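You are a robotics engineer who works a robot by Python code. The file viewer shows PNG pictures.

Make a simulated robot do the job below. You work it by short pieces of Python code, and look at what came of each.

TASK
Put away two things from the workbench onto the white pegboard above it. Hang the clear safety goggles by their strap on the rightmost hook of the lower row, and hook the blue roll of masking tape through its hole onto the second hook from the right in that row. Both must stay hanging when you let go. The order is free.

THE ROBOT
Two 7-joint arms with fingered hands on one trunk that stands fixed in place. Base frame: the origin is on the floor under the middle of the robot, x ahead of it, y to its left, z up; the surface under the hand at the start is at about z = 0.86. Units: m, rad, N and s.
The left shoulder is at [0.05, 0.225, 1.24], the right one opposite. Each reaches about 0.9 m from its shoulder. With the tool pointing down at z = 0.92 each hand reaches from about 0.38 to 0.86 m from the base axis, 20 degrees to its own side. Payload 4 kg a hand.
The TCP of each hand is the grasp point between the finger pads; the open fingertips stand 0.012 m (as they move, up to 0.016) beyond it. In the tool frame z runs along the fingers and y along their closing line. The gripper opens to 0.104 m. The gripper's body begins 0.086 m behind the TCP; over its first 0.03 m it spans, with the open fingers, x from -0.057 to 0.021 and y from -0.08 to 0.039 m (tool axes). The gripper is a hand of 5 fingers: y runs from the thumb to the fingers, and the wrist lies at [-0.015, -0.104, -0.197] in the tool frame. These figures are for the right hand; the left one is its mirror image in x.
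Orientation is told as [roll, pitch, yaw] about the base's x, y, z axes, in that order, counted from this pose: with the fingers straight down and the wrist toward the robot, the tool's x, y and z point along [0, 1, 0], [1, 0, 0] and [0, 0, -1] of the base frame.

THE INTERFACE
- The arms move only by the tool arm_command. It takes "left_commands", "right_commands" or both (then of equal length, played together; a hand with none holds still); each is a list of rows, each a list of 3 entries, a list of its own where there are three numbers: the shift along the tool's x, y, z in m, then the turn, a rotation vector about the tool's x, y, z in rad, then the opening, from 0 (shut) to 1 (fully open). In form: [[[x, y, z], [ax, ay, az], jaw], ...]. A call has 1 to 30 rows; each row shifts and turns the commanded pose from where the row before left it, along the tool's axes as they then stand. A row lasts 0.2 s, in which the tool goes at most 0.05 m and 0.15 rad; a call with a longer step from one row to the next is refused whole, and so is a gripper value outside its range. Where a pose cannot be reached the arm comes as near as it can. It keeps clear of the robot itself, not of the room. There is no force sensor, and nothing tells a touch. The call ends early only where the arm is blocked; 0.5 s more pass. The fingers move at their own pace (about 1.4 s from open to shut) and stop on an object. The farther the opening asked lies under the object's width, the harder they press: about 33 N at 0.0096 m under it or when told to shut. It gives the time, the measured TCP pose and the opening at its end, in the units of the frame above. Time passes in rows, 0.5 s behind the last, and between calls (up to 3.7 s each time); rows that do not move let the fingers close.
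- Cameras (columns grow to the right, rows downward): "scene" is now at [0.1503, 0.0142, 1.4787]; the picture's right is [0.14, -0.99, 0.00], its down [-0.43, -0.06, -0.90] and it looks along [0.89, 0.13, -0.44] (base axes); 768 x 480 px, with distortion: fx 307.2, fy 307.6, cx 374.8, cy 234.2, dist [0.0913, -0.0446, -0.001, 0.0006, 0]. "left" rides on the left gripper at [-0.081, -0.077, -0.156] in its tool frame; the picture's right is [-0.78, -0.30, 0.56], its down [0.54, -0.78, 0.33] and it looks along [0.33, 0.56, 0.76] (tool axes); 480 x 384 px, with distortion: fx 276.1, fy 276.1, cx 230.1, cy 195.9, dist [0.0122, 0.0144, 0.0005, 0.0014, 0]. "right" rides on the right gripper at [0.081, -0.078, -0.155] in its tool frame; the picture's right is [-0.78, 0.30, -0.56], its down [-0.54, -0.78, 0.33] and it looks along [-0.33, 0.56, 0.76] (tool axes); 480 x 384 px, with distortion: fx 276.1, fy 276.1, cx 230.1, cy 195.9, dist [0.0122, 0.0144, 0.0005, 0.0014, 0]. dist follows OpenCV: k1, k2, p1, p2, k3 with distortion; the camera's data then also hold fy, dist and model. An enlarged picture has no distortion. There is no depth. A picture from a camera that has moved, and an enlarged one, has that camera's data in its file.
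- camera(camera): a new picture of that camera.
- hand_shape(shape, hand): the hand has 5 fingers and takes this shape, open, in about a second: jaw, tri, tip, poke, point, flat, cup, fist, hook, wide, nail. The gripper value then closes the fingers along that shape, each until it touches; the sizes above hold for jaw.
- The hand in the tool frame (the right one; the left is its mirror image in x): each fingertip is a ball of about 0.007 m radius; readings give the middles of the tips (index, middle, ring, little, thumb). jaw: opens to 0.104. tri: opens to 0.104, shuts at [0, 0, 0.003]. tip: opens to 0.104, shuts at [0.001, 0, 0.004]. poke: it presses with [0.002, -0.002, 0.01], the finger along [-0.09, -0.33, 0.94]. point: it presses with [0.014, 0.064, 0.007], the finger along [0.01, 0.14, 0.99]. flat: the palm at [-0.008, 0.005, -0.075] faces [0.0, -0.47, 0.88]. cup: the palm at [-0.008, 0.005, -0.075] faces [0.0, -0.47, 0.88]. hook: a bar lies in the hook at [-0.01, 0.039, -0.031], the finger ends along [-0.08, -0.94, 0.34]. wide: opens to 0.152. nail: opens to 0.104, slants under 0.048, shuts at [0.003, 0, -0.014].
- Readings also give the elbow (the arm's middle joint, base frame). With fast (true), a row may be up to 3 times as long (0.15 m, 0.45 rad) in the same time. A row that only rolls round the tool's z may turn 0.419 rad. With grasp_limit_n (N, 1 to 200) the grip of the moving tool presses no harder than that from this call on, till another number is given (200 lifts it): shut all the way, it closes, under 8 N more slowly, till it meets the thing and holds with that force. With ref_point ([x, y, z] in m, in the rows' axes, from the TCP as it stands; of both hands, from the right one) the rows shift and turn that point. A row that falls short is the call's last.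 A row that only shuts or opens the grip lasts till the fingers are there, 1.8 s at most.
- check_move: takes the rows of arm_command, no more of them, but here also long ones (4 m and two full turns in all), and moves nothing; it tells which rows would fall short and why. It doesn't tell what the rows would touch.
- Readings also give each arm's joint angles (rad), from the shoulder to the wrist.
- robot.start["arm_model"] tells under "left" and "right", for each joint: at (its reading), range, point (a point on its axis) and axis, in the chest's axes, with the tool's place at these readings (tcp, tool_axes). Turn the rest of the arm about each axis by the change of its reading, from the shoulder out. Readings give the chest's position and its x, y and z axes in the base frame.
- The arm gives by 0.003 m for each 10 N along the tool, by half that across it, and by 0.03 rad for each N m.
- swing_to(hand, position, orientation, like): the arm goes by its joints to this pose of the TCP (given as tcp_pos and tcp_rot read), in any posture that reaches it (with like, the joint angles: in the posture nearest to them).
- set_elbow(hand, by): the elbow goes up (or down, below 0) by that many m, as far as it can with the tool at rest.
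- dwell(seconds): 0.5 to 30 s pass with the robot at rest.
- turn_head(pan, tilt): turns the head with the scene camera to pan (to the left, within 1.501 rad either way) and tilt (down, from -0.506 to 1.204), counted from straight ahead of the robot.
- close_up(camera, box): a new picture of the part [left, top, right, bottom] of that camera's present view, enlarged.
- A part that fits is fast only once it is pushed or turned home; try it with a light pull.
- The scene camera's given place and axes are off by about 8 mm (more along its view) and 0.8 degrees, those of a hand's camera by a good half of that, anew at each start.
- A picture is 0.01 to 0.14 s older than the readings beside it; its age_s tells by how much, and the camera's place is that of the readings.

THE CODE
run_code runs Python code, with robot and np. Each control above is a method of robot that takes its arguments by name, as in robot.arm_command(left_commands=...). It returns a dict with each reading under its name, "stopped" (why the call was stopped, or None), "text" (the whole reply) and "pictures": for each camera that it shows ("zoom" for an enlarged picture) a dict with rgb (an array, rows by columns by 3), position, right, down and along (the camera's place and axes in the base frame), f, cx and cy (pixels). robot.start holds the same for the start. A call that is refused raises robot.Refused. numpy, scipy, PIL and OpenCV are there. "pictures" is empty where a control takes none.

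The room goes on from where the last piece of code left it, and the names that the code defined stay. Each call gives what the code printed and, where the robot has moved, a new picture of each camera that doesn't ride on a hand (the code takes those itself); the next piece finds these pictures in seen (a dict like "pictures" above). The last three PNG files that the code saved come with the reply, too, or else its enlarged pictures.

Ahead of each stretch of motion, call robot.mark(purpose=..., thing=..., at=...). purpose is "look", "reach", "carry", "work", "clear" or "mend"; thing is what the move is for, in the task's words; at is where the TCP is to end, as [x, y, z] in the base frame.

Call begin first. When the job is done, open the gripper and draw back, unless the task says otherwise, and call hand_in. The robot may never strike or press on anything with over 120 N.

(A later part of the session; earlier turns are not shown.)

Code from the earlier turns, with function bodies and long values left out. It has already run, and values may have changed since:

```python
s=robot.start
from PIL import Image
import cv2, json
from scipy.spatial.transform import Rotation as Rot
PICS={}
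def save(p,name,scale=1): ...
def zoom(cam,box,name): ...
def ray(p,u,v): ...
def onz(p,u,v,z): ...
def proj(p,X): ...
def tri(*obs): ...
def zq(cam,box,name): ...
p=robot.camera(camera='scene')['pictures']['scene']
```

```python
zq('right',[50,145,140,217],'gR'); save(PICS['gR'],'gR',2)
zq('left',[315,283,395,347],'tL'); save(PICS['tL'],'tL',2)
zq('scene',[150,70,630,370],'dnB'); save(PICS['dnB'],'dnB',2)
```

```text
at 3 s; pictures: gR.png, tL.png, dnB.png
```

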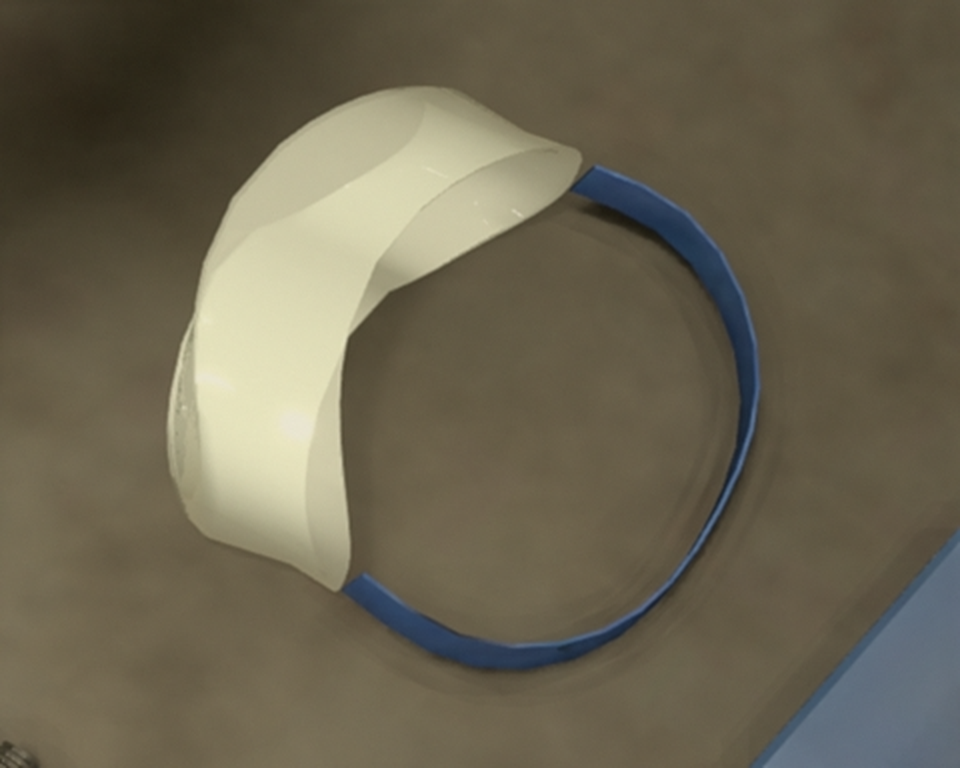

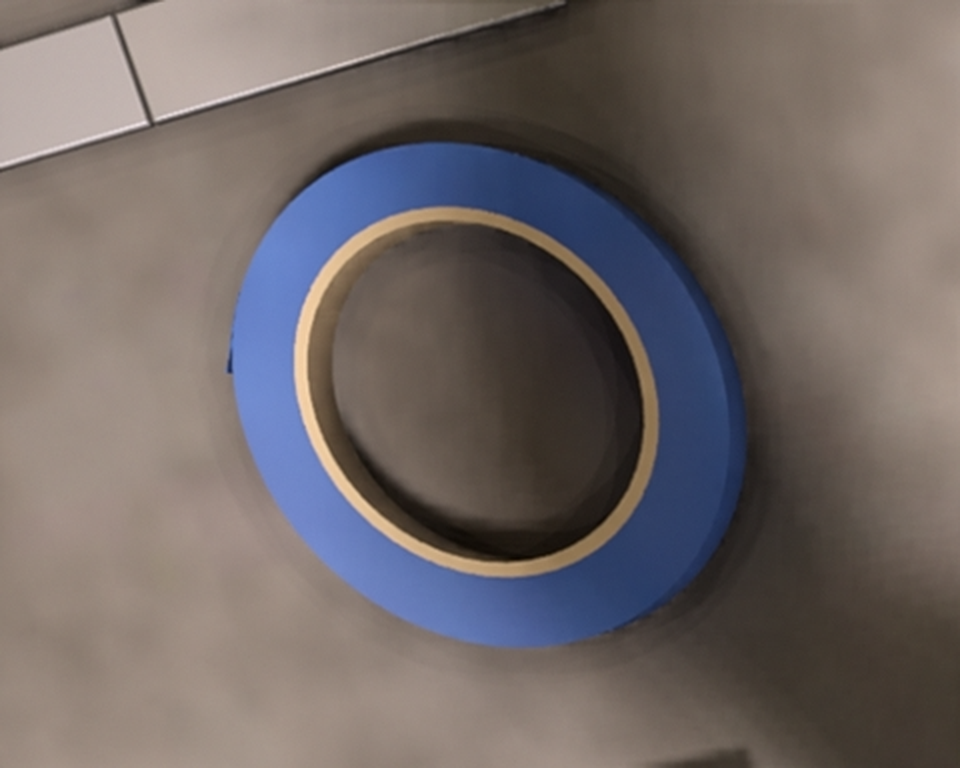

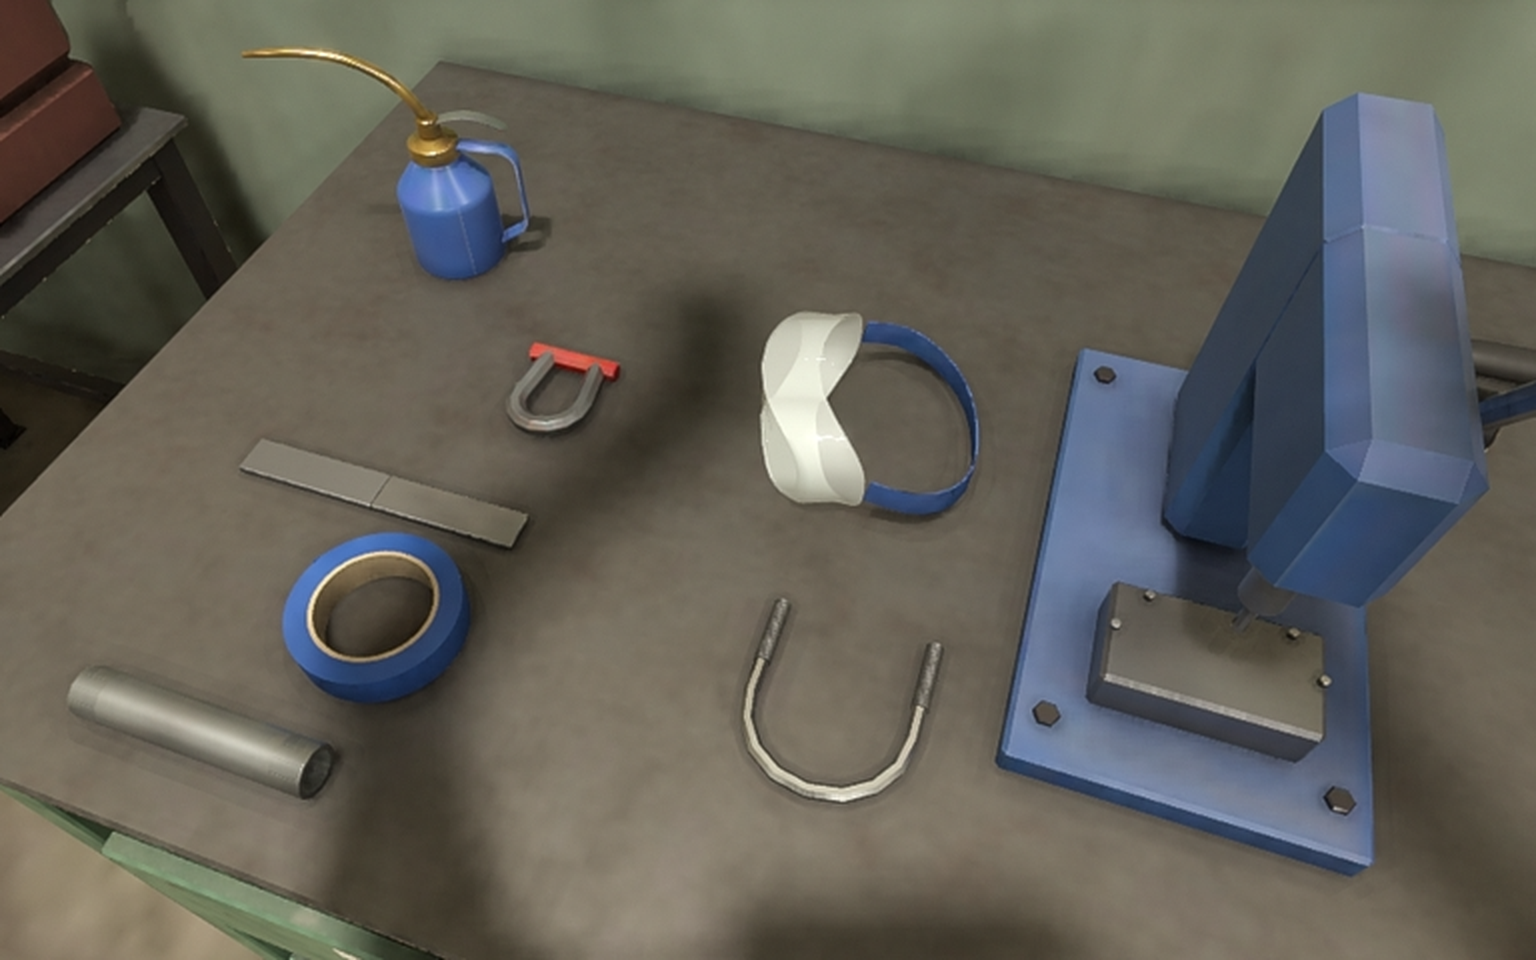

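```python
from scipy import ndimage as ndi
def blobs(name,sig,thr=18):
    g=PICS[name]['rgb'].astype(float).mean(2)
    d=ndi.gaussian_filter(g,sig*2.2)-ndi.gaussian_filter(g,sig*0.8)
    m=(d==ndi.maximum_filter(d,int(sig*3)|1))&(d>thr)
    out=[]
    for v,u in zip(*np.nonzero(m)):
        k=int(sig*2)+1
        if u<k or v<k or u>=g.shape[1]-k or v>=g.shape[0]-k: continue
        # isotropy
        hxx=d[v,u+1]+d[v,u-1]-2*d[v,u];hyy=d[v+1,u]+d[v-1,u]-2*d[v,u];hxy=(d[v+1,u+1]+d[v-1,u-1]-d[v+1,u-1]-d[v-1,u+1])/4
        H=np.array([[hxx,hxy],[hxy,hyy]]);e=np.linalg.eigvalsh(H)
        if e[1]>=0 or e[0]/e[1]>2.2: continue
        gr=np.array([(d[v,u+1]-d[v,u-1])/2,(d[v+1,u]-d[v-1,u])/2])
        o=-np.linalg.solve(H,gr)
        out.append([u+o[0],v+o[1]])
    return np.array(out)
def onx(p,u,v,x):
    o,d=ray(p,u,v); return o+d*(x-o[0])/d[0]
B={n:blobs(n,sg) for n,sg in [('upB',2.0),('s0_scene',1.3),('lB',2.2),('rB',2.2)]}
import matplotlib; matplotlib.use('Agg'); import matplotlib.pyplot as plt
plt.figure(figsize=(14,10))
PL={}
for n,mk in zip(B,['ko','r+','gx','b1']):
    P=np.array([onx(n,u,v,0.998) for u,v in B[n]]); PL[n]=P
    ok=(P[:,1]>-0.15)&(P[:,1]<0.9)&(P[:,2]>1.25)&(P[:,2]<2)
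    plt.plot(-P[ok,1],P[ok,2],mk,ms=6,mfc='none',label=n)
plt.legend();plt.axis('equal');plt.tight_layout();plt.savefig('holes.png')
```

```text
Traceback (most recent call last):
  File "code12", line 22, in <module>
    import matplotlib; matplotlib.use('Agg'); import matplotlib.pyplot as plt
    ^^^^^^^^^^^^^^^^^
ModuleNotFoundError: No module named 'matplotlib'
at 3 s; pictures: none, as the robot has not moved
```

```python
img=np.full((1000,1400,3),255,np.uint8)
PL={}
for n,col in zip(B,[(0,0,0),(255,0,0),(0,160,0),(0,0,255)]):
    P=np.array([onx(n,u,v,0.998) for u,v in B[n]]); PL[n]=P
    for q in P:
        if -0.15<q[1]<0.9 and 1.25<q[2]<2:
            cv2.circle(img,(int((0.88-q[1])*1350),int((1.98-q[2])*1350)),4,col,1 if n=='upB' else -1)
Image.fromarray(img).save('holes.png')
```

```text
at 3 s; pictures: holes.png
```

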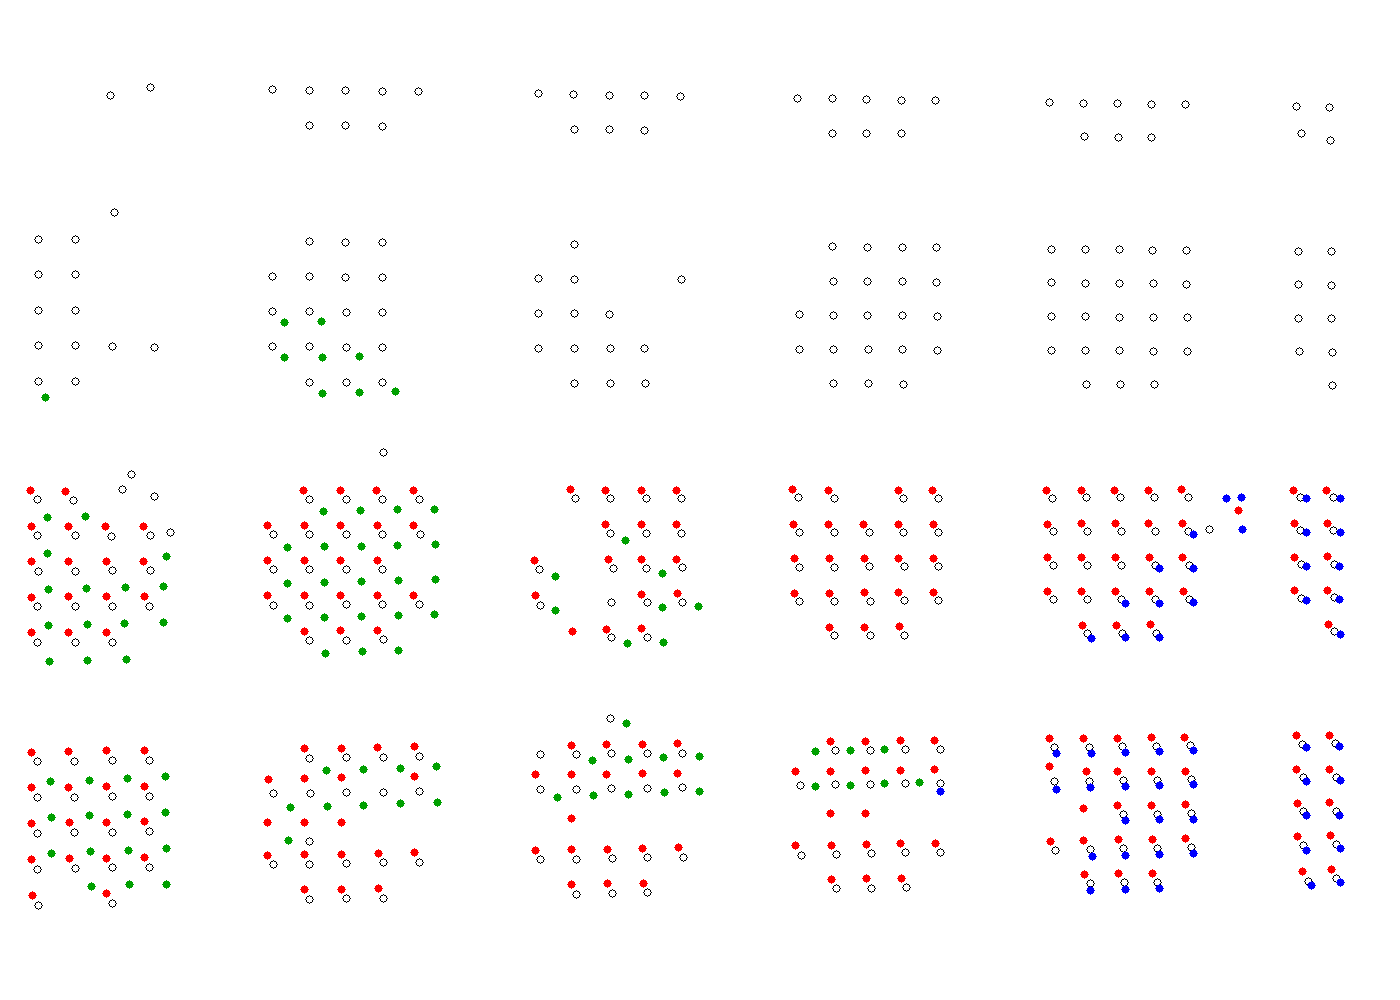

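```python
from scipy.optimize import least_squares
def to_draw(P): return np.c_[(0.88-P[:,1])*1350,(1.98-P[:,2])*1350]
D={n:to_draw(PL[n]) for n in PL}
tracks={i:[('upB',*B['upB'][i])] for i in range(len(B['upB']))}
def off(n,q):
    if n=='s0_scene': return np.array([-6,-8.5])
    if n=='rB': return np.array([4,3.])
    if n=='lB': return np.array([12+q[0]/200,19-q[0]/45-(2 if q[1]<420 else 0)])
for n in ['s0_scene','rB','lB']:
    c=0
    for j,q in enumerate(D[n]):
        dd=np.linalg.norm(D['upB']-(q-off(n,q)),axis=1);i=dd.argmin()
        if dd[i]<6: tracks[i].append((n,*B[n][j]));c+=1
    print(n,c)
holeT=[t for t in tracks.values() if len(t)>1]
def h(n,U,V): return (n,(U+.5)/2-.5,(V+.5)/2-.5)
freeT={
 'tipL':[('h1r',378,186),('h0r_R',222,53),('h0',590,27)],
 'tipR':[('h1r',436,185),('h0r_R',264,106),('h0',639,26)],
 'bendL':[('h1r',377,232),('h0r_R',185,92),('h0r',343,48)],
 'bendR':[('h1r',435,231),('h0r_R',226,142),('h0r',414,46)],
 'plateTR':[('h1r',424,210),('h0r_R',323,45),('h0r',401,33)],
 'Stip':[('h1s',361,202),('h0s',363,11)],
 'cornerBR':[h('upB',1336,921),h('rB',419,403),h('s0_scene',935,323)],
 'beigeTip':[h('upB',504,468),h('lB',411,103),h('s0_scene',413,7)],
 'shelfRfrontTop':[h('upB',1076,766),h('rB',300,199)],
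 'benchBL':[h('dnB',439,61),h('lB',740,600),h('s0_scene',414,575),h('s0_right',63,28),h('s0_left',465,370)],
 'strapFarTop':[('g0',367,100),('g2',383,73),h('gL',302,186),h('gR',595,165)],
 'strapFarBot':[('g0',363,130),('g2',371,110),h('gL',303,212),h('gR',571,190)],
 'strapNearTop':[('g0',408,372),('g2',389,370),h('gL',660,522),h('gR',364,574)],
 'strapNearBot':[('g0',402,402),('g2',374,401),h('gL',655,545),h('gR',343,590)],
 'stripMid':[('t2',365,41),h('tL',152,124)],
 'stripR':[('t2',623,119),h('tL',565,3)],
 'bolt':[('g0',703,113),h('dnB',1105,374),h('s0_left',893,303),h('s0_right',300,384)],
 'bolt2':[h('dnB',1046,712),h('s0_right',187,516)],
 'bolt3':[h('dnB',1340,799),h('s0_right',273,576)],
 'spout':[h('dnB',243,54),h('lB',751,757),h('s0_scene',262,606)],
}
def camof(n):
    p=PICS[n]
    return CAM.get(n)
CAM={}
def whichcam(n):
    p=PICS[n]
    if 'cam' in p: return p['cam']
    pos=np.array(p['position'])
    if pos[0]<0.16 and abs(pos[1])<0.1 and pos[2]<1.55: return 'scene'
    return 'left' if pos[1]>0.1 else 'right'
for n in PICS: PICS[n]['cam']=whichcam(n)
def corr(p,e):
    R=np.array([p['right'],p['down'],p['along']]).T
    R2=R@Rot.from_rotvec(e[3:]).as_matrix()
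    q=dict(p);q['position']=np.array(p['position'])+R@e[:3];q['right'],q['down'],q['along']=R2.T
    return q
def normxy(n,u,v):
    p=PICS[n];o,d=ray(p,u,v);R=np.array([p['right'],p['down'],p['along']]);c=np.linalg.solve(R.T,d);return c[:2]/c[2]
cams=['scene','left','right']
def bundle(holeT,freeT,known=[],verbose=True):
    T=holeT+list(freeT.values());nh=len(holeT)
    obs=[(i,o[0],normxy(*o)) for i,t in enumerate(T) for o in t]
    kn=[(n,normxy(n,u,v),np.array(X),sg) for n,u,v,X,sg in known]
    X0=[onx(*t[0],0.99)[1:] for t in holeT];F0=[tri(*t)[0] for t in freeT.values()]
    x0=np.r_[np.zeros(18),0.99,0,0,np.ravel(X0),np.ravel(F0)]
    idx=np.array([o[0] for o in obs]);xy=np.array([o[2] for o in obs]);names=[o[1] for o in obs]
    Rs=np.array([np.array([PICS[n]['right'],PICS[n]['down'],PICS[n]['along']]) for n in names]);Ps=np.array([PICS[n]['position'] for n in names])
    ci=np.array([cams.index(PICS[n]['cam']) for n in names])
    w=np.array([min(PICS[n]['f'],900)/(0.6 if i<nh else 0.8) for i,n,_ in obs])
    def pts(x):
        H=x[21:21+2*nh].reshape(-1,2);a=x[18:21]
        return np.r_[np.c_[a[0]+a[1]*H[:,0]+a[2]*(H[:,1]-1.6),H],x[21+2*nh:].reshape(-1,3)]
    def res(x):
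        E=x[:18].reshape(3,6);X=pts(x)
        Re=Rot.from_rotvec(E[:,3:]).as_matrix()
        c=np.einsum('nij,nj->ni',Rs,X[idx]-Ps)-E[ci,:3]
        c=np.einsum('nji,nj->ni',Re[ci],c)
        r=((c[:,:2]/c[:,2:]-xy)*w[:,None]).ravel()
        rk=[]
        for n,q,Xk,sg in kn:
            p=PICS[n];k=cams.index(p['cam']);R=np.array([p['right'],p['down'],p['along']])
            cc=Re[k].T@(R@(Xk-p['position'])-E[k,:3]); rk+=list((cc[:2]-q*cc[2])/sg)
        pr=np.r_[E[0]/np.array([.004,.004,.007,.008,.008,.008]),E[1]/np.array([.0025,.0025,.004,.005,.005,.005]),E[2]/np.array([.0025,.0025,.004,.005,.005,.005]),x[20]/0.001]
        return np.r_[r,rk,pr]
    sol=least_squares(res,x0,loss='soft_l1',f_scale=1.5,x_scale=0.01)
    x=sol.x;E=x[:18].reshape(3,6);X=pts(x);r=res(x)[:2*len(obs)].reshape(-1,2)
    cov=np.linalg.inv(sol.jac.T@sol.jac);sd=np.sqrt(np.diag(cov))
    out={}
    if verbose: print('E',E,'\nsd',sd[:18].reshape(3,6),'\nplane',x[18:21],sd[18:21],'hole rms',np.sqrt((r[idx<nh]**2).mean()))
    for k,n in enumerate(freeT):
        out[n]=X[nh+k]
        if verbose: print(n,X[nh+k],sd[21+2*nh+3*k:24+2*nh+3*k],np.linalg.norm(r[idx==nh+k],axis=1).round(1))
    if verbose and kn: print('known',res(x)[2*len(obs):2*len(obs)+2*len(kn)].round(1))
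    return dict(zip(cams,E)),x[18:21],out,X[:nh]
ERR,plane,PT,HX=bundle(holeT,freeT)
```

```text
s0_scene 201
rB 48
lB 92
E [[ 0.0058  0.0024  0.0094  0.0142 -0.0056  0.0078]
 [ 0.0002 -0.0002  0.0008 -0.0048 -0.0034  0.0053]
 [ 0.0003 -0.0005  0.0136  0.0136  0.0041 -0.0044]] 
sd [[0.0016 0.0007 0.0007 0.0019 0.0007 0.0003]
 [0.0021 0.0018 0.0013 0.0023 0.0016 0.0008]
 [0.002  0.0018 0.0014 0.0023 0.0021 0.0013]] 
plane [ 0.9766 -0.0584 -0.0002] [0.0054 0.0025 0.001 ] hole rms 0.2353600105327433
tipL [ 0.887  -0.0235  1.6206] [0.0048 0.0016 0.0017] [0.2 0.1 0.2]
tipR [ 0.8888 -0.0456  1.6205] [0.0049 0.0016 0.0017] [0.3 0.7 0.9]
bendL [ 0.894  -0.0237  1.6033] [0.0049 0.0016 0.0017] [0.9 0.1 0.6]
bendR [ 0.8958 -0.0455  1.6034] [0.0049 0.0016 0.0017] [0.6 0.7 0.9]
plateTR [ 0.9797 -0.0471  1.6221] [0.0057 0.0016 0.0019] [0.3 0.6 0.5]
Stip [0.8833 0.2193 1.6205] [0.0127 0.0039 0.0028] [0.5 0.4]
cornerBR [ 0.9847 -0.1093  1.3024] [0.0072 0.002  0.0028] [0.1 0.  0.2]
beigeTip [0.867  0.4463 1.6194] [0.0054 0.0032 0.0019] [0.7 0.6 1. ]
shelfRfrontTop [0.8488 0.0595 1.4272] [0.0059 0.0019 0.0021] [2.2 1.6]
benchBL [0.9576 0.7064 0.8631] [0.0078 0.0062 0.0064] [0.2 0.5 0.1 0.5 0.9]
strapFarTop [0.6939 0.1503 0.9072] [0.0046 0.0018 0.0047] [0.5 0.7 0.2 0.3]
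strapFarBot [0.6929 0.1531 0.8866] [0.0047 0.0018 0.0049] [0.5 0.6 0.2 0.3]
strapNearTop [0.5494 0.1012 0.9043] [0.0037 0.0016 0.0048] [0.4 0.4 0.4 0.6]
strapNearBot [0.5476 0.104  0.8868] [0.0038 0.0017 0.005 ] [0.1 0.5 0.4 0.2]
stripMid [0.427  0.4263 0.8656] [0.003  0.0034 0.0051] [0.5 0.6]
stripR [0.4336 0.3177 0.864 ] [0.003  0.0028 0.0052] [0.4 0.4]
bolt [ 0.7282 -0.0255  0.8874] [0.0059 0.0016 0.0059] [0.4 0.4 0.1 0.7]
bolt2 [ 0.4378 -0.0421  0.8876] [0.0046 0.0018 0.0083] [0.  0.1]
bolt3 [ 0.446  -0.2008  0.89  ] [0.0045 0.0033 0.0077] [0.2 0.5]
spout [0.6464 0.6248 1.044 ] [0.0048 0.0052 0.0042] [0.8 1.5 0.4]
at 3 s; pictures: none, as the robot has not moved
```

```python
def C(n): return corr(PICS[n],ERR[PICS[n]['cam']])
def onplane(n,u,v,off=0):
    o,d=ray(C(n),u,v);N=np.array([1,-plane[1],0]);N=N/np.linalg.norm(N)
    t=(np.array([plane[0],0,0])@N-off-o@N)/(d@N);return o+t*d
Nb=np.array([1,-plane[1],0]);Nb/=np.linalg.norm(Nb);Lb=np.array([-Nb[1],Nb[0],0])
print('pitch',np.linalg.norm(onplane('h1r',150,229)-onplane('h1r',152,448))/4, np.linalg.norm(onplane('h1r',95,339)-onplane('h1r',317,337))/4)
root=onplane('h1s',402,273,0.004);print('root',root,root@Lb)
for o in (0.06,0.07,0.08,0.09,0.1):
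    t=onplane('h1s',361.5,202,o);b=onplane('h1s',365,247,o-0.007);print(o,t,t@Lb,b,b@Lb)
print('double',onplane('h1r',357,266,0.004),onplane('h1r',357,266,0.004)@Lb,PT['tipL']@Lb,onplane('h1r',408,265,0.004)@Lb,PT['tipR']@Lb, plane[0]*Nb[0]-PT['tipL']@Nb)
# tape circles
def circ(P):
    A=np.c_[2*P[:,:2],np.ones(len(P))];x=np.linalg.lstsq(A,(P[:,:2]**2).sum(1),rcond=None)[0]
    r=np.sqrt(x[2]+x[0]**2+x[1]**2);return x[:2],r,np.std(np.linalg.norm(P[:,:2]-x[:2],axis=1))
def core_pts(n):
    im=PICS[n]['rgb'].astype(int);blue=(im[...,2]-im[...,0]>25)
    lab,k=ndi.label(blue);big=lab==(np.bincount(lab.ravel())[1:].argmax()+1)
    filled=ndi.binary_fill_holes(big);hole=filled&~big
    lab,k=ndi.label(hole);hole=lab==(np.bincount(lab.ravel())[1:].argmax()+1)
    cs=cv2.findContours(hole.astype(np.uint8),cv2.RETR_EXTERNAL,cv2.CHAIN_APPROX_NONE)[0];return max(cs,key=len)[::6,0].astype(float)
for z in (0.88,0.885,0.89,0.895):
    print(z,[circ(np.array([onz(C(n),u,v,z) for u,v in core_pts(n)])) for n in ('t2','tL')])
for z in (0.885,0.89):
    print('outer',circ(np.array([onz(C('t2'),u,v,z) for u,v in [(203,255),(410,91),(535,200),(340,370),(240,342),(490,115),(262,148),(480,315)]])))
    print('inner',circ(np.array([onz(C('t2'),u,v,z) for u,v in [(257,250),(400,132),(482,205),(345,321)]])))
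for z in (0.86,0.863): print('bottom',circ(np.array([onz(C('t2'),u,v,z) for u,v in [(355,405),(290,392),(440,387),(510,335),(548,260),(250,360)]])))
```

```text
pitch 0.02405198611719701 0.02418113556243166
root [0.9596 0.2231 1.5987] 0.166809537387109
0.06 [0.9034 0.2252 1.6232] 0.17217177812416778 [0.9103 0.2258 1.6053] 0.1723850365059801
0.07 [0.8935 0.2223 1.6219] 0.16989632225661594 [0.9005 0.223  1.6042] 0.17012768301930264
0.08 [0.8837 0.2195 1.6206] 0.16762086638906412 [0.8906 0.2201 1.6031] 0.16787032953262518
0.09 [0.8738 0.2166 1.6192] 0.16534541052151228 [0.8808 0.2173 1.602 ] 0.1656129760459477
0.1 [0.864  0.2138 1.6179] 0.1630699546539604 [0.8709 0.2145 1.6009] 0.16335562255927027
double [ 0.9736 -0.0182  1.5979] -0.07486217161798392 -0.07516408867039658 -0.09662132870614211 -0.09728212658712297 0.09077552654394583
0.88 [(array([0.3534, 0.3681]), np.float64(0.04143224431446452), np.float64(9.922991170213326e-05)), (array([0.3513, 0.3661]), np.float64(0.04136607674136317), np.float64(0.00012240041583418685))]
0.885 [(array([0.3513, 0.3649]), np.float64(0.04105130806014593), np.float64(9.831757225478254e-05)), (array([0.3511, 0.365 ]), np.float64(0.041143541660898224), np.float64(0.00012174194424267903))]
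0.89 [(array([0.3492, 0.3618]), np.float64(0.04067037180582758), np.float64(9.74052328074367e-05)), (array([0.3509, 0.364 ]), np.float64(0.04092100658043135), np.float64(0.00012108347265116214))]
0.895 [(array([0.3472, 0.3587]), np.float64(0.04028943555150466), np.float64(9.649289336008184e-05)), (array([0.3507, 0.3629]), np.float64(0.040698471499971724), np.float64(0.00012042500105964795))]
outer (array([0.3511, 0.3644]), np.float64(0.05591889882762365), np.float64(0.0003967017639861156))
inner (array([0.3513, 0.365 ]), np.float64(0.03789648371968696), np.float64(8.262690363683916e-05))
outer (array([0.3491, 0.3612]), np.float64(0.055399998532561584), np.float64(0.000393020563771151))
inner (array([0.3493, 0.3618]), np.float64(0.03754482270710997), np.float64(8.186016599399514e-05))
bottom (array([0.3509, 0.3649]), np.float64(0.055744277119892556), np.float64(0.00012559881149391488))
bottom (array([0.3497, 0.3631]), np.float64(0.05544767099176578), np.float64(0.0001249305208800771))
at 3 s; pictures: none, as the robot has not moved
```

```python
AM=s['arm_model'];CH=np.array(s['chest position'])
R0=np.array([[0,1,0],[1,0,0],[0,0,-1.]]).T
def rpy2R(r): return Rot.from_euler('xyz',r).as_matrix()@R0
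def R2rpy(R): return Rot.from_matrix(R@R0.T).as_euler('xyz')
def fk(hand,q,full=False):
    m=AM[hand];R=np.eye(3);t=np.zeros(3);pts=[];axs=[]
    for i in range(7):
        a=np.array(m['axis'][i]);a=a/np.linalg.norm(a);p=np.array(m['point'][i])
        pts.append(R@p+t+CH);axs.append(R@a)
        Ri=Rot.from_rotvec(a*(q[i]-m['at'][i])).as_matrix()
        t=t+R@(p-Ri@p);R=R@Ri
    P=R@np.array(m['tcp'])+t+CH;Rt=R@np.array(m['tool_axes']).T
    return (P,Rt,np.array(pts),np.array(axs)) if full else (P,Rt)
LIM=np.array(AM['left']['range'])
def ik(hand,P,R,q0,w=0.003,qref=None):
    qref=q0 if qref is None else qref
    def f(q):
        p,r=fk(hand,q);return np.r_[(p-P),0.3*Rot.from_matrix(r@R.T).as_rotvec(),w*(q-qref)]
    so=least_squares(f,np.clip(q0,LIM[:,0]+.011,LIM[:,1]-.011),bounds=(LIM[:,0]+.01,LIM[:,1]-.01))
    e=f(so.x);return so.x,np.linalg.norm(e[:3]),np.linalg.norm(e[3:6])/0.3
P,Rt,pts,axs=fk('left',np.zeros(7),True);print(P,Rt,pts,axs,sep='\n')
SH=np.array([0.0506,0.2251,1.2398])
for q4 in (0.035,0.1,0.2,0.3,0.4,0.6):
    P,Rt,pts,axs=fk('left',np.array([0,0,0,q4,0,0,0]),True);print(q4,np.linalg.norm(pts[5]-SH),Rt.T@(pts[5]-P))
rng=np.random.default_rng(0)
def sols(P,R,n=40,hand='left'):
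    out=[]
    for k in range(n):
        q,e,er=ik(hand,P,R,rng.uniform(LIM[:,0],LIM[:,1]),w=0.0005)
        if e<0.002 and er<0.01: out.append(q)
    return sorted(out,key=lambda q:(np.sign(q[5]),q[2]))
for q in sols(np.array([0.304,0.365,0.875]),rpy2R([0,0,0])): print(q.round(2),fk('left',q,True)[2][3].round(2))
```

```text
[0.0152 0.2099 0.3393]
[[ 0.0001  0.7986 -0.6018]
 [ 1.     -0.0001  0.    ]
 [-0.0001 -0.6019 -0.7986]]
[[0.0506 0.1551 1.2398]
 [0.0506 0.2251 1.2398]
 [0.0506 0.2251 1.1348]
 [0.0706 0.225  0.8898]
 [0.0506 0.225  0.7842]
 [0.0505 0.225  0.5597]
 [0.0505 0.225  0.5047]]
[[ 0.     -1.      0.    ]
 [ 1.      0.     -0.    ]
 [-0.      0.      1.    ]
 [-0.     -1.      0.0001]
 [ 0.0001  0.0001  1.    ]
 [-0.0001 -1.      0.0001]
 [-0.      0.0001  1.    ]]
0.035 0.6806673261033692 [ 0.0151 -0.1045 -0.1973]
0.1 0.681221372264876 [ 0.0151 -0.1045 -0.1973]
0.2 0.6806700905993242 [ 0.0151 -0.1045 -0.1973]
0.3 0.6784189522918449 [ 0.0151 -0.1045 -0.1973]
0.4 0.6744735986634467 [ 0.0151 -0.1045 -0.1973]
0.6 0.6615440175308941 [ 0.0151 -0.1045 -0.1973]
[ 1.91  1.96 -2.56  2.44  0.42 -0.79  0.93] [-0.06  0.55  1.18]
[ 1.59  1.84 -2.32  2.44  0.31 -0.73  1.16] [-0.03  0.57  1.23]
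[ 0.91  1.76 -1.73  2.44  0.16 -0.69  1.42] [0.01 0.57 1.27]
[ 0.6   1.76 -1.46  2.44  0.11 -0.68  1.51] [0.03 0.57 1.28]
[ 0.34  1.77 -1.23  2.44  0.06 -0.68  1.59] [0.04 0.57 1.29]
[ 0.24  1.78 -1.14  2.44  0.03 -0.68  1.63] [0.05 0.57 1.29]
[-0.06  1.82 -0.88  2.44 -0.05 -0.68  1.77] [0.07 0.57 1.31]
[-1.14  1.12  0.53  2.44  0.46 -0.82  0.84] [-0.07  0.55  1.17]
[-0.49  0.23  0.57  2.44  0.61 -1.42 -0.17] [-0.09  0.31  0.93]
[-0.46  0.18  0.58  2.44  0.6  -1.46 -0.22] [-0.09  0.3   0.93]
[ 0.12 -0.39  1.03  2.44  0.27 -1.83 -0.99] [0.1  0.11 0.91]
[ 2.96  1.29  2.36  2.44 -0.09 -0.68  1.84] [0.08 0.57 1.32]
[ 2.96  1.29  2.36  2.44 -0.09 -0.68  1.84] [0.08 0.57 1.32]
[ 2.96  1.29  2.36  2.44 -0.09 -0.68  1.84] [0.08 0.57 1.32]
[ 2.69  1.18  2.56  2.44 -0.22 -0.71  2.06] [0.12 0.55 1.34]
[ 1.91  0.18  2.56  2.44 -0.63 -1.3  -2.91] [0.38 0.3  1.34]
[ 1.91  0.18  2.56  2.44 -0.63 -1.3  -2.91] [0.38 0.3  1.34]
[ 1.54  1.83 -2.29  2.44 -2.85  0.73 -1.96] [-0.02  0.57  1.23]
[ 1.52  1.82 -2.27  2.44 -2.85  0.73 -1.95] [-0.02  0.57  1.23]
[ 1.52  1.82 -2.27  2.44 -2.85  0.73 -1.95] [-0.02  0.57  1.23]
[ 1.52  1.82 -2.27  2.44 -2.85  0.73 -1.95] [-0.02  0.57  1.23]
[-0.68  0.54  0.48  2.44 -2.5   1.2  -2.99] [-0.12  0.41  1.  ]
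[-0.5   0.25  0.56  2.44 -2.53  1.41  2.99] [-0.1   0.32  0.94]
[-0.5   0.25  0.56  2.44 -2.53  1.41  2.99] [-0.1   0.32  0.94]
[-0.5   0.25  0.56  2.44 -2.53  1.41  2.99] [-0.1   0.32  0.94]
[-0.24 -0.1   0.74  2.44 -2.65  1.65  2.6 ] [-0.02  0.2   0.9 ]
[ 0.1  -0.38  1.01  2.44 -2.85  1.83  2.19] [0.09 0.11 0.91]
[ 0.1  -0.38  1.01  2.44 -2.85  1.83  2.19] [0.09 0.11 0.91]
[ 1.7  -0.09  2.41  2.44  2.56  1.5   0.52] [0.4  0.21 1.27]
at 3 s; pictures: none, as the robot has not moved
```

```python
def masks(n):
    im=PICS[n]['rgb'].astype(int)
    blue=(im[...,2]-im[...,0]>8);g=im.mean(2)
    white=(g>135)&~blue
    lab,k=ndi.label(white);white=ndi.binary_fill_holes(lab==(np.bincount(lab.ravel())[1:].argmax()+1))
    return white,blue
G0=np.array([0.621,0.127,0]);Gu=np.array([0.947,0.320,0]);Gu/=np.linalg.norm(Gu);Gv=np.array([Gu[1],-Gu[0],0])
us=np.arange(-0.1,0.1,0.002);vs=np.arange(-0.1,0.14,0.002);zs=np.arange(0.86,0.96,0.002)
U,V,Z=np.meshgrid(us,vs,zs,indexing='ij');W=G0+U[...,None]*Gu+V[...,None]*Gv+Z[...,None]*np.array([0,0,1.])
W=W.reshape(-1,3);inw=np.ones(len(W),bool);inb=inw.copy()
for n in ['g0','g2','gL','gR']:
    w,b=masks(n);p=C(n);R=np.array([p['right'],p['down'],p['along']]);c=(W-p['position'])@R.T
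    u=np.clip(np.round(c[:,0]/c[:,2]*p['f']+p['cx']).astype(int),0,w.shape[1]-1);v=np.clip(np.round(c[:,1]/c[:,2]*p['f']+p['cy']).astype(int),0,w.shape[0]-1)
    inw&=w[v,u];inb&=ndi.binary_dilation(b,iterations=1)[v,u]
inw=inw.reshape(U.shape);inb=inb.reshape(U.shape)
def pane(a,b):
    im=np.zeros(a.shape+(3,),np.uint8)+40;im[a]=230;im[b]=(60,100,255);return np.kron(im,np.ones((5,5,1),np.uint8))
top=pane(inw.any(2)[::-1],inb.any(2)[::-1])
rows=[pane(inw[i].T[::-1],inb[i].T[::-1]) for i in (50,35,65)]+[pane(inw.any(0).T[::-1],inb.any(0).T[::-1])]
Image.fromarray(np.hstack([np.vstack([top,np.zeros((sum(r.shape[0] for r in rows)-top.shape[0],top.shape[1],3),np.uint8)]),np.vstack(rows)])).save('carve.png')
for i in (50,):
    for k in range(0,len(zs),2):
        a=vs[inw[i,:,k]];b=vs[inb[i,:,k]]
        print(round(zs[k],3),(a.min().round(3),a.max().round(3)) if len(a) else None,(b.min().round(3),b.max().round(3)) if len(b) else None)
print('pipe',onz(C('dnB'),160,385,0.876),onz(C('dnB'),42,345,0.876))
print('press top',tri((C('dnB'),679.5,47),(C('s0_scene'),463.5,273.5),(C('s0_right'),191,180)),tri((C('dnB'),681,240),(C('s0_scene'),499.5,398),(C('s0_right'),128,258)))
```

```text
0.86 (np.float64(-0.072), np.float64(-0.036)) (np.float64(0.082), np.float64(0.082))
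0.864 (np.float64(-0.072), np.float64(-0.036)) (np.float64(0.082), np.float64(0.082))
0.868 (np.float64(-0.074), np.float64(-0.036)) (np.float64(0.082), np.float64(0.082))
0.872 (np.float64(-0.074), np.float64(-0.036)) (np.float64(0.08), np.float64(0.082))
0.876 (np.float64(-0.074), np.float64(-0.036)) (np.float64(0.08), np.float64(0.082))
0.88 (np.float64(-0.074), np.float64(-0.036)) (np.float64(0.08), np.float64(0.082))
0.884 (np.float64(-0.074), np.float64(-0.036)) (np.float64(0.08), np.float64(0.08))
0.888 (np.float64(-0.072), np.float64(-0.036)) (np.float64(0.08), np.float64(0.08))
0.892 (np.float64(-0.072), np.float64(-0.036)) None
0.896 (np.float64(-0.072), np.float64(-0.034)) None
0.9 (np.float64(-0.07), np.float64(-0.034)) None
0.904 (np.float64(-0.072), np.float64(-0.034)) None
0.908 (np.float64(-0.072), np.float64(-0.034)) None
0.912 (np.float64(-0.074), np.float64(-0.034)) None
0.916 (np.float64(-0.074), np.float64(-0.034)) None
0.92 (np.float64(-0.074), np.float64(-0.034)) None
0.924 (np.float64(-0.074), np.float64(-0.034)) None
0.928 (np.float64(-0.074), np.float64(-0.036)) None
0.932 (np.float64(-0.074), np.float64(-0.036)) None
0.936 (np.float64(-0.074), np.float64(-0.036)) None
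0.94 (np.float64(-0.074), np.float64(-0.038)) None
0.944 (np.float64(-0.072), np.float64(-0.038)) None
0.948 (np.float64(-0.072), np.float64(-0.038)) None
0.952 (np.float64(-0.072), np.float64(-0.038)) None
0.956 (np.float64(-0.07), np.float64(-0.038)) None
pipe [0.2486 0.3343 0.876 ] [0.2361 0.4987 0.876 ]
press top (array([ 0.7153, -0.0882,  1.1309]), [0.0011, 0.0015, 0.0019]) (array([ 0.4227, -0.0938,  1.1462]), [0.002, 0.0027, 0.0009])
at 3 s; pictures: carve.png
```

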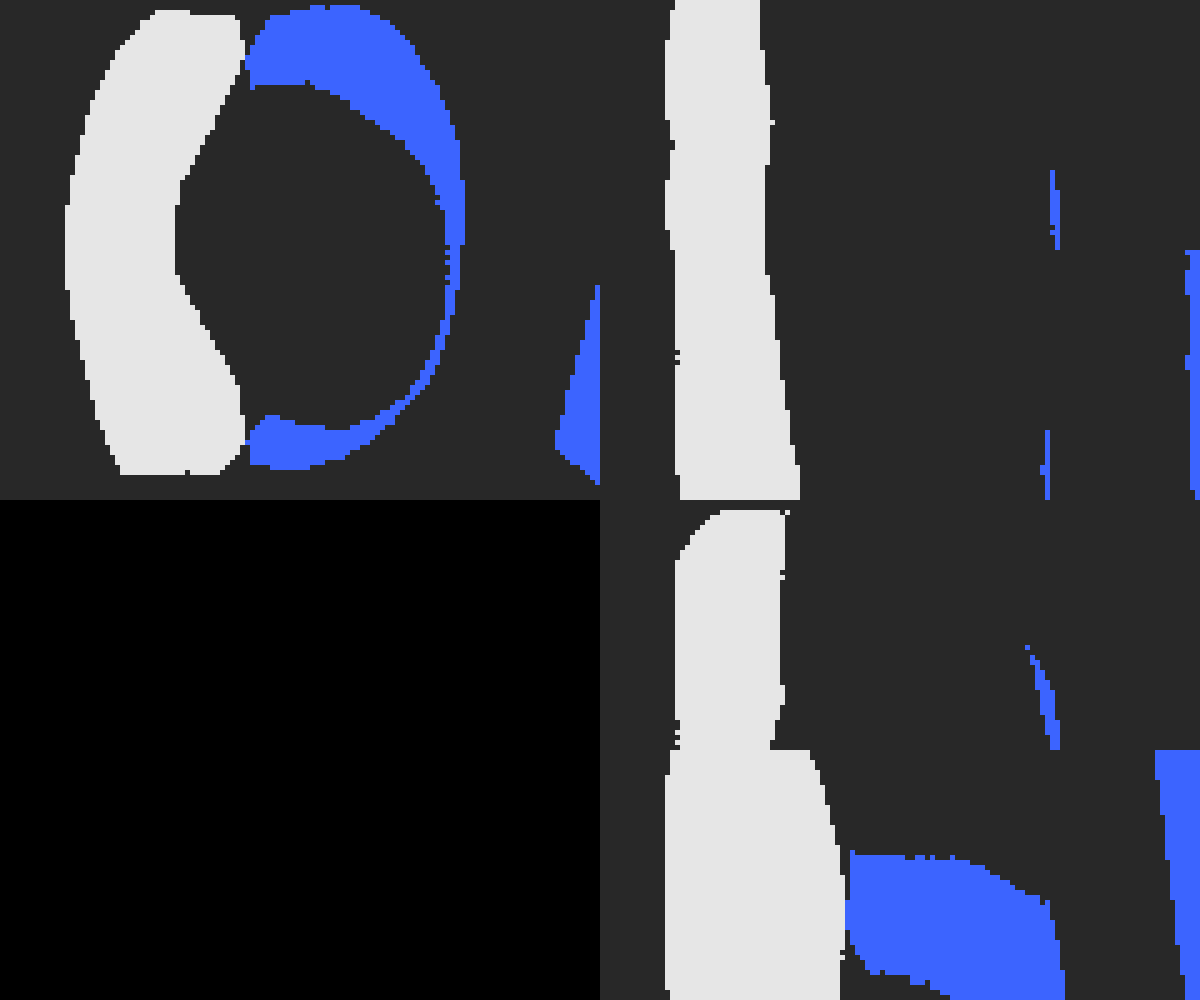

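```python
TC=np.array([0.3511,0.3649,0.8725])
yawT=np.radians(-45);RT=rpy2R([0,0,yawT]);PTg=TC-0.047*RT[:,1]
robot.mark(purpose="reach",thing="blue roll of masking tape",at=list(map(float,PTg)))
r=robot.hand_shape(shape='tri',hand='left');LAST=r
print(r['text'])
def cur(r=None):
    r=r or LAST
    return np.array(r['left_tcp_pos']),rpy2R(r['left_tcp_rot'])
p=robot.camera(camera='left')['pictures']['left'];p['cam']='left';save(p,'L1',2)
```

```text
time_s: 3.8
left_tcp_pos: [0.3742, 0.2683, 1.6549]
left_tcp_rot: [0.0, -0.002, 0.2]
left_grip_width: 0.1024
left_shape: tri
left_fingertips: [[-0.0087, 0.0575, 0.003], [0.0088, 0.0595, 0.0044], [0.0253, -0.0069, -0.053], [0.0374, -0.0091, -0.0564], [0.0003, -0.0579, 0.0021]]
left_joint angles: [2.957, 0.368, -2.058, 0.716, 2.035, -2.011, 0.407]
left_elbow: [0.1203, 0.3307, 1.5669]
right_tcp_pos: [0.3069, -0.0899, 1.6549]
right_tcp_rot: [0.002, -0.003, 0.199]
right_grip_width: 0.1037
right_shape: jaw
right_fingertips: [[0.0059, 0.0585, 0.0034], [-0.0112, 0.059, 0.0042], [-0.0286, 0.0593, 0.0], [-0.0432, 0.057, -0.0183], [0.0003, -0.0584, 0.0012]]
right_joint angles: [2.93, 0.237, -1.672, 0.822, 2.173, -2.011, 0.569]
right_elbow: [0.1261, -0.2877, 1.5766]
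chest position: [0.0006, 0.0001, 1.2398]
chest axes: [[1.0, 0.0, 0.0], [0.0, 1.0, 0.0], [0.0, 0.0, 1.0]]
head pan, tilt: [0.4, 0.948]
at 4 s; pictures: scene, L1.png
```

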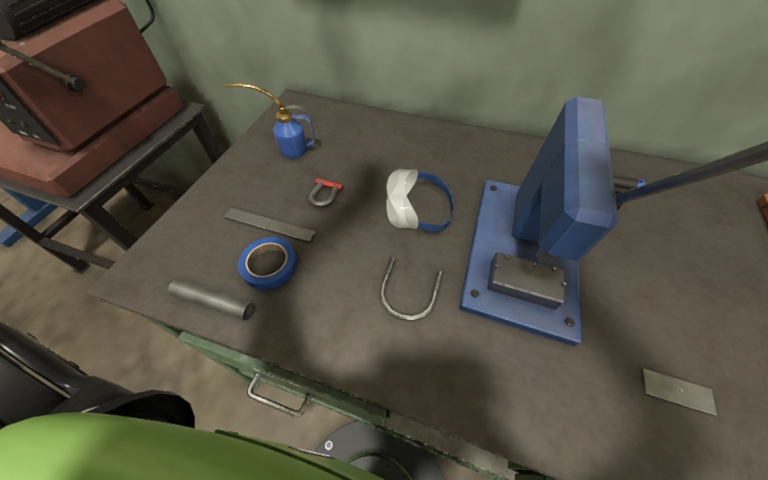

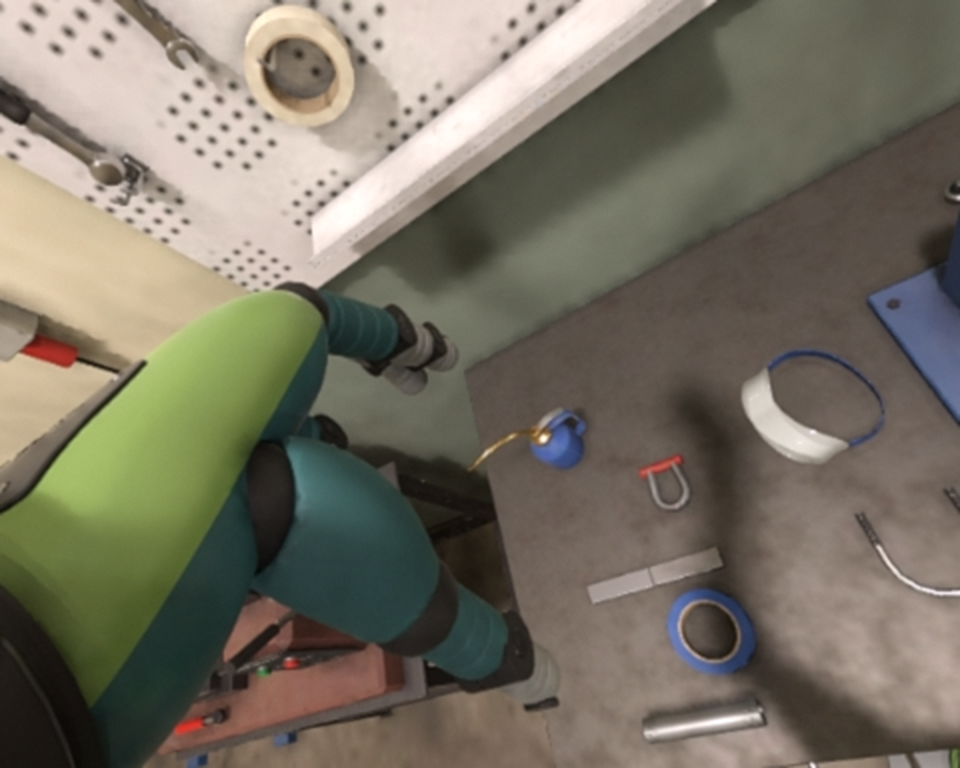

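```python
from scipy.interpolate import CubicSpline, PchipInterpolator
from scipy.spatial.transform import RotationSpline
def mkpath(keys,vmax=0.045,wmax=0.13,ease=True,minrows=1):
    """keys: list of (P,R,jaw). Smooth path; returns list of (P,R,jaw)."""
    Ps=np.array([k[0] for k in keys]);Rs=Rot.from_matrix([k[1] for k in keys]);Js=np.array([k[2] for k in keys],float)
    seg=[max(np.linalg.norm(Ps[i+1]-Ps[i])/vmax,(Rs[i].inv()*Rs[i+1]).magnitude()/wmax,1e-3) for i in range(len(keys)-1)]
    t=np.r_[0,np.cumsum(seg)]
    fp=PchipInterpolator(t,Ps);fj=PchipInterpolator(t,Js)
    rv=np.array([(Rs[0].inv()*Rs[i]).as_rotvec() for i in range(len(keys))]);fr_=PchipInterpolator(t,rv)
    fr=lambda tt:Rs[0]*Rot.from_rotvec(fr_(tt))
    tt=np.linspace(0,t[-1],600);p=fp(tt);rr=fr(tt)
    ds=np.maximum(np.linalg.norm(np.diff(p,axis=0),axis=1)/vmax,(rr[:-1].inv()*rr[1:]).magnitude()/wmax)+1e-9
    S=np.r_[0,np.cumsum(ds)]
    for n in range(minrows,200):
        k=np.arange(n)+1
        w=np.minimum(1,np.minimum(k/2.0,(n+1-k)/2.8)) if ease else np.ones(n)
        if w.sum()>=S[-1]*w.max(): break
    sk=np.cumsum(w)/w.sum()*S[-1];tk=np.interp(sk,S,tt)
    return [(fp(x),fr(x).as_matrix(),float(np.clip(fj(x),0,1))) for x in tk]
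def torows(start,path):
    P,R=start;rows=[]
    for p,r_,j in path:
        rows.append([[float(x) for x in R.T@(p-P)],[float(x) for x in Rot.from_matrix(R.T@r_).as_rotvec()],float(j)]);P,R=p,r_
    return rows
CMD=cur();JAW=1.0
def show(r):
    print({k:r[k] for k in ('time_s','stopped','left_tcp_pos','left_tcp_rot','left_grip_width','left_joint angles','left_elbow','left_fingertips')})
def go(path,**kw):
    global CMD,JAW,LAST
    assert len(path)<=30,len(path)
    r=robot.arm_command(left_commands=torows(CMD,path),**kw);LAST=r
    CMD=(path[-1][0],path[-1][1]);JAW=path[-1][2];show(r)
    P,R=cur();print('err',(P-CMD[0]).round(4),Rot.from_matrix(R@CMD[1].T).as_rotvec().round(3))
    return r
def chk(path):
    r=robot.check_move(left_commands=torows(CMD,path));print(r['text'])
pre=PTg+np.array([0,0,0.10])
path=mkpath([(*CMD,1.0),(np.array([0.42,0.36,1.3]),rpy2R([0,0,-0.3]),0.7),(pre,RT,0.42)])
print(len(path));chk(path)
q=np.array(LAST['left_joint angles'])
for P,R,j in path:
    q,e,er=ik('left',P,R,q,w=0.01);print(P.round(3),q.round(2),round(e,4),fk('left',q,True)[2][3].round(2))
print()
for q in sols(pre,RT,25): print(q.round(2),fk('left',q,True)[2][3].round(2))
```

```text
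18
every row is in reach
left fingertips at the last pose, as now bent (base frame): [[0.354, 0.352, 0.969], [0.367, 0.363, 0.968], [0.332, 0.421, 1.025], [0.338, 0.432, 1.028], [0.277, 0.44, 0.97]]
[0.381 0.275 1.635] [ 2.96  0.45 -2.02  0.85  2.03 -1.97  0.45] 0.0002 [0.12 0.36 1.56]
[0.392 0.287 1.595] [ 2.96  0.59 -2.02  1.08  2.03 -1.89  0.5 ] 0.0002 [0.11 0.4  1.53]
[0.401 0.3   1.555] [ 2.95  0.71 -2.02  1.26  2.03 -1.81  0.52] 0.0001 [0.11 0.44 1.51]
[0.408 0.312 1.513] [ 2.94  0.82 -2.03  1.41  2.02 -1.74  0.52] 0.0001 [0.11 0.47 1.48]
[0.413 0.323 1.472] [ 2.92  0.93 -2.04  1.54  1.99 -1.68  0.5 ] 0.0001 [0.11 0.5  1.46]
[0.417 0.334 1.43 ] [ 2.9   1.04 -2.06  1.66  1.97 -1.63  0.47] 0.0001 [0.11 0.52 1.42]
[0.419 0.343 1.387] [ 2.88  1.14 -2.08  1.77  1.94 -1.57  0.43] 0.0001 [0.1  0.54 1.39]
[0.42  0.352 1.345] [ 2.85  1.24 -2.1   1.86  1.9  -1.53  0.37] 0.0001 [0.1  0.55 1.36]
[0.42  0.36  1.302] [ 2.82  1.34 -2.13  1.94  1.86 -1.48  0.31] 0.0001 [0.09 0.56 1.33]
[0.418 0.366 1.259] [ 2.79  1.44 -2.16  2.01  1.82 -1.44  0.24] 0.0001 [0.08 0.57 1.29]
[0.412 0.373 1.217] [ 2.76  1.55 -2.2   2.07  1.78 -1.41  0.15] 0.0001 [0.07 0.57 1.26]
[0.402 0.379 1.175] [ 2.72  1.66 -2.22  2.12  1.74 -1.39  0.05] 0.0001 [0.06 0.58 1.22]
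[0.39  0.384 1.133] [ 2.68  1.78 -2.25  2.17  1.69 -1.38 -0.05] 0.0001 [0.04 0.57 1.18]
[0.375 0.389 1.093] [ 2.64  1.89 -2.27  2.2   1.65 -1.38 -0.18] 0.0001 [0.02 0.56 1.15]
[0.358 0.393 1.053] [ 2.59  2.   -2.29  2.22  1.62 -1.37 -0.31] 0.0001 [-0.01  0.55  1.12]
[0.339 0.396 1.014] [ 2.53  2.11 -2.31  2.23  1.59 -1.36 -0.45] 0.0001 [-0.03  0.53  1.1 ]
[0.325 0.397 0.986] [ 2.49  2.17 -2.33  2.23  1.57 -1.35 -0.56] 0.0001 [-0.05  0.52  1.08]
[0.318 0.398 0.972] [ 2.47  2.21 -2.34  2.23  1.56 -1.34 -0.61] 0.0 [-0.06  0.52  1.08]

[ 2.03  2.03 -2.12  2.23  1.69 -1.04 -0.63] [-0.07  0.55  1.17]
[ 0.72  1.97 -1.2   2.23  2.12 -0.53 -0.88] [-0.02  0.55  1.33]
[-0.05  2.25 -0.79  2.23 -2.85 -0.32 -2.06] [0.08 0.51 1.45]
[-0.23  2.37 -0.75  2.23 -2.36 -0.41 -2.5 ] [0.12 0.48 1.47]
[-0.5   0.82  0.76  2.23  1.49 -1.51 -0.62] [-0.05  0.49  1.03]
[-0.09  0.48  0.78  2.23  1.25 -2.   -0.72] [0.04 0.4  0.94]
[-1.11  1.11  1.02  2.23  1.7  -1.04 -0.63] [-0.07  0.55  1.17]
[ 1.8   1.98 -1.98  2.23 -1.39  0.93  2.49] [-0.07  0.55  1.2 ]
[ 1.19  1.94 -1.54  2.23 -1.22  0.7   2.4 ] [-0.05  0.56  1.28]
[ 0.96  1.94 -1.37  2.23 -1.14  0.61  2.35] [-0.04  0.56  1.31]
[ 0.13  2.14 -0.85  2.23 -0.26  0.31  1.59] [0.04 0.53 1.42]
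[-0.45  2.56 -0.75  2.23  1.16  0.63  0.34] [0.19 0.43 1.49]
[ 1.71 -0.11  1.91  2.23  1.81  1.86  0.24] [0.4  0.21 1.28]
[ 1.91 -0.02  2.04  2.23  1.71  1.63  0.19] [0.38 0.24 1.35]
[2.17 0.14 2.2  2.23 1.57 1.31 0.17] [0.34 0.29 1.42]
[2.25 0.2  2.24 2.23 1.52 1.21 0.18] [0.32 0.31 1.44]
[2.46 0.38 2.33 2.23 1.39 0.93 0.21] [0.26 0.37 1.48]
[2.68 0.58 2.39 2.23 1.17 0.64 0.33] [0.19 0.43 1.49]
at 4 s; pictures: scene
```

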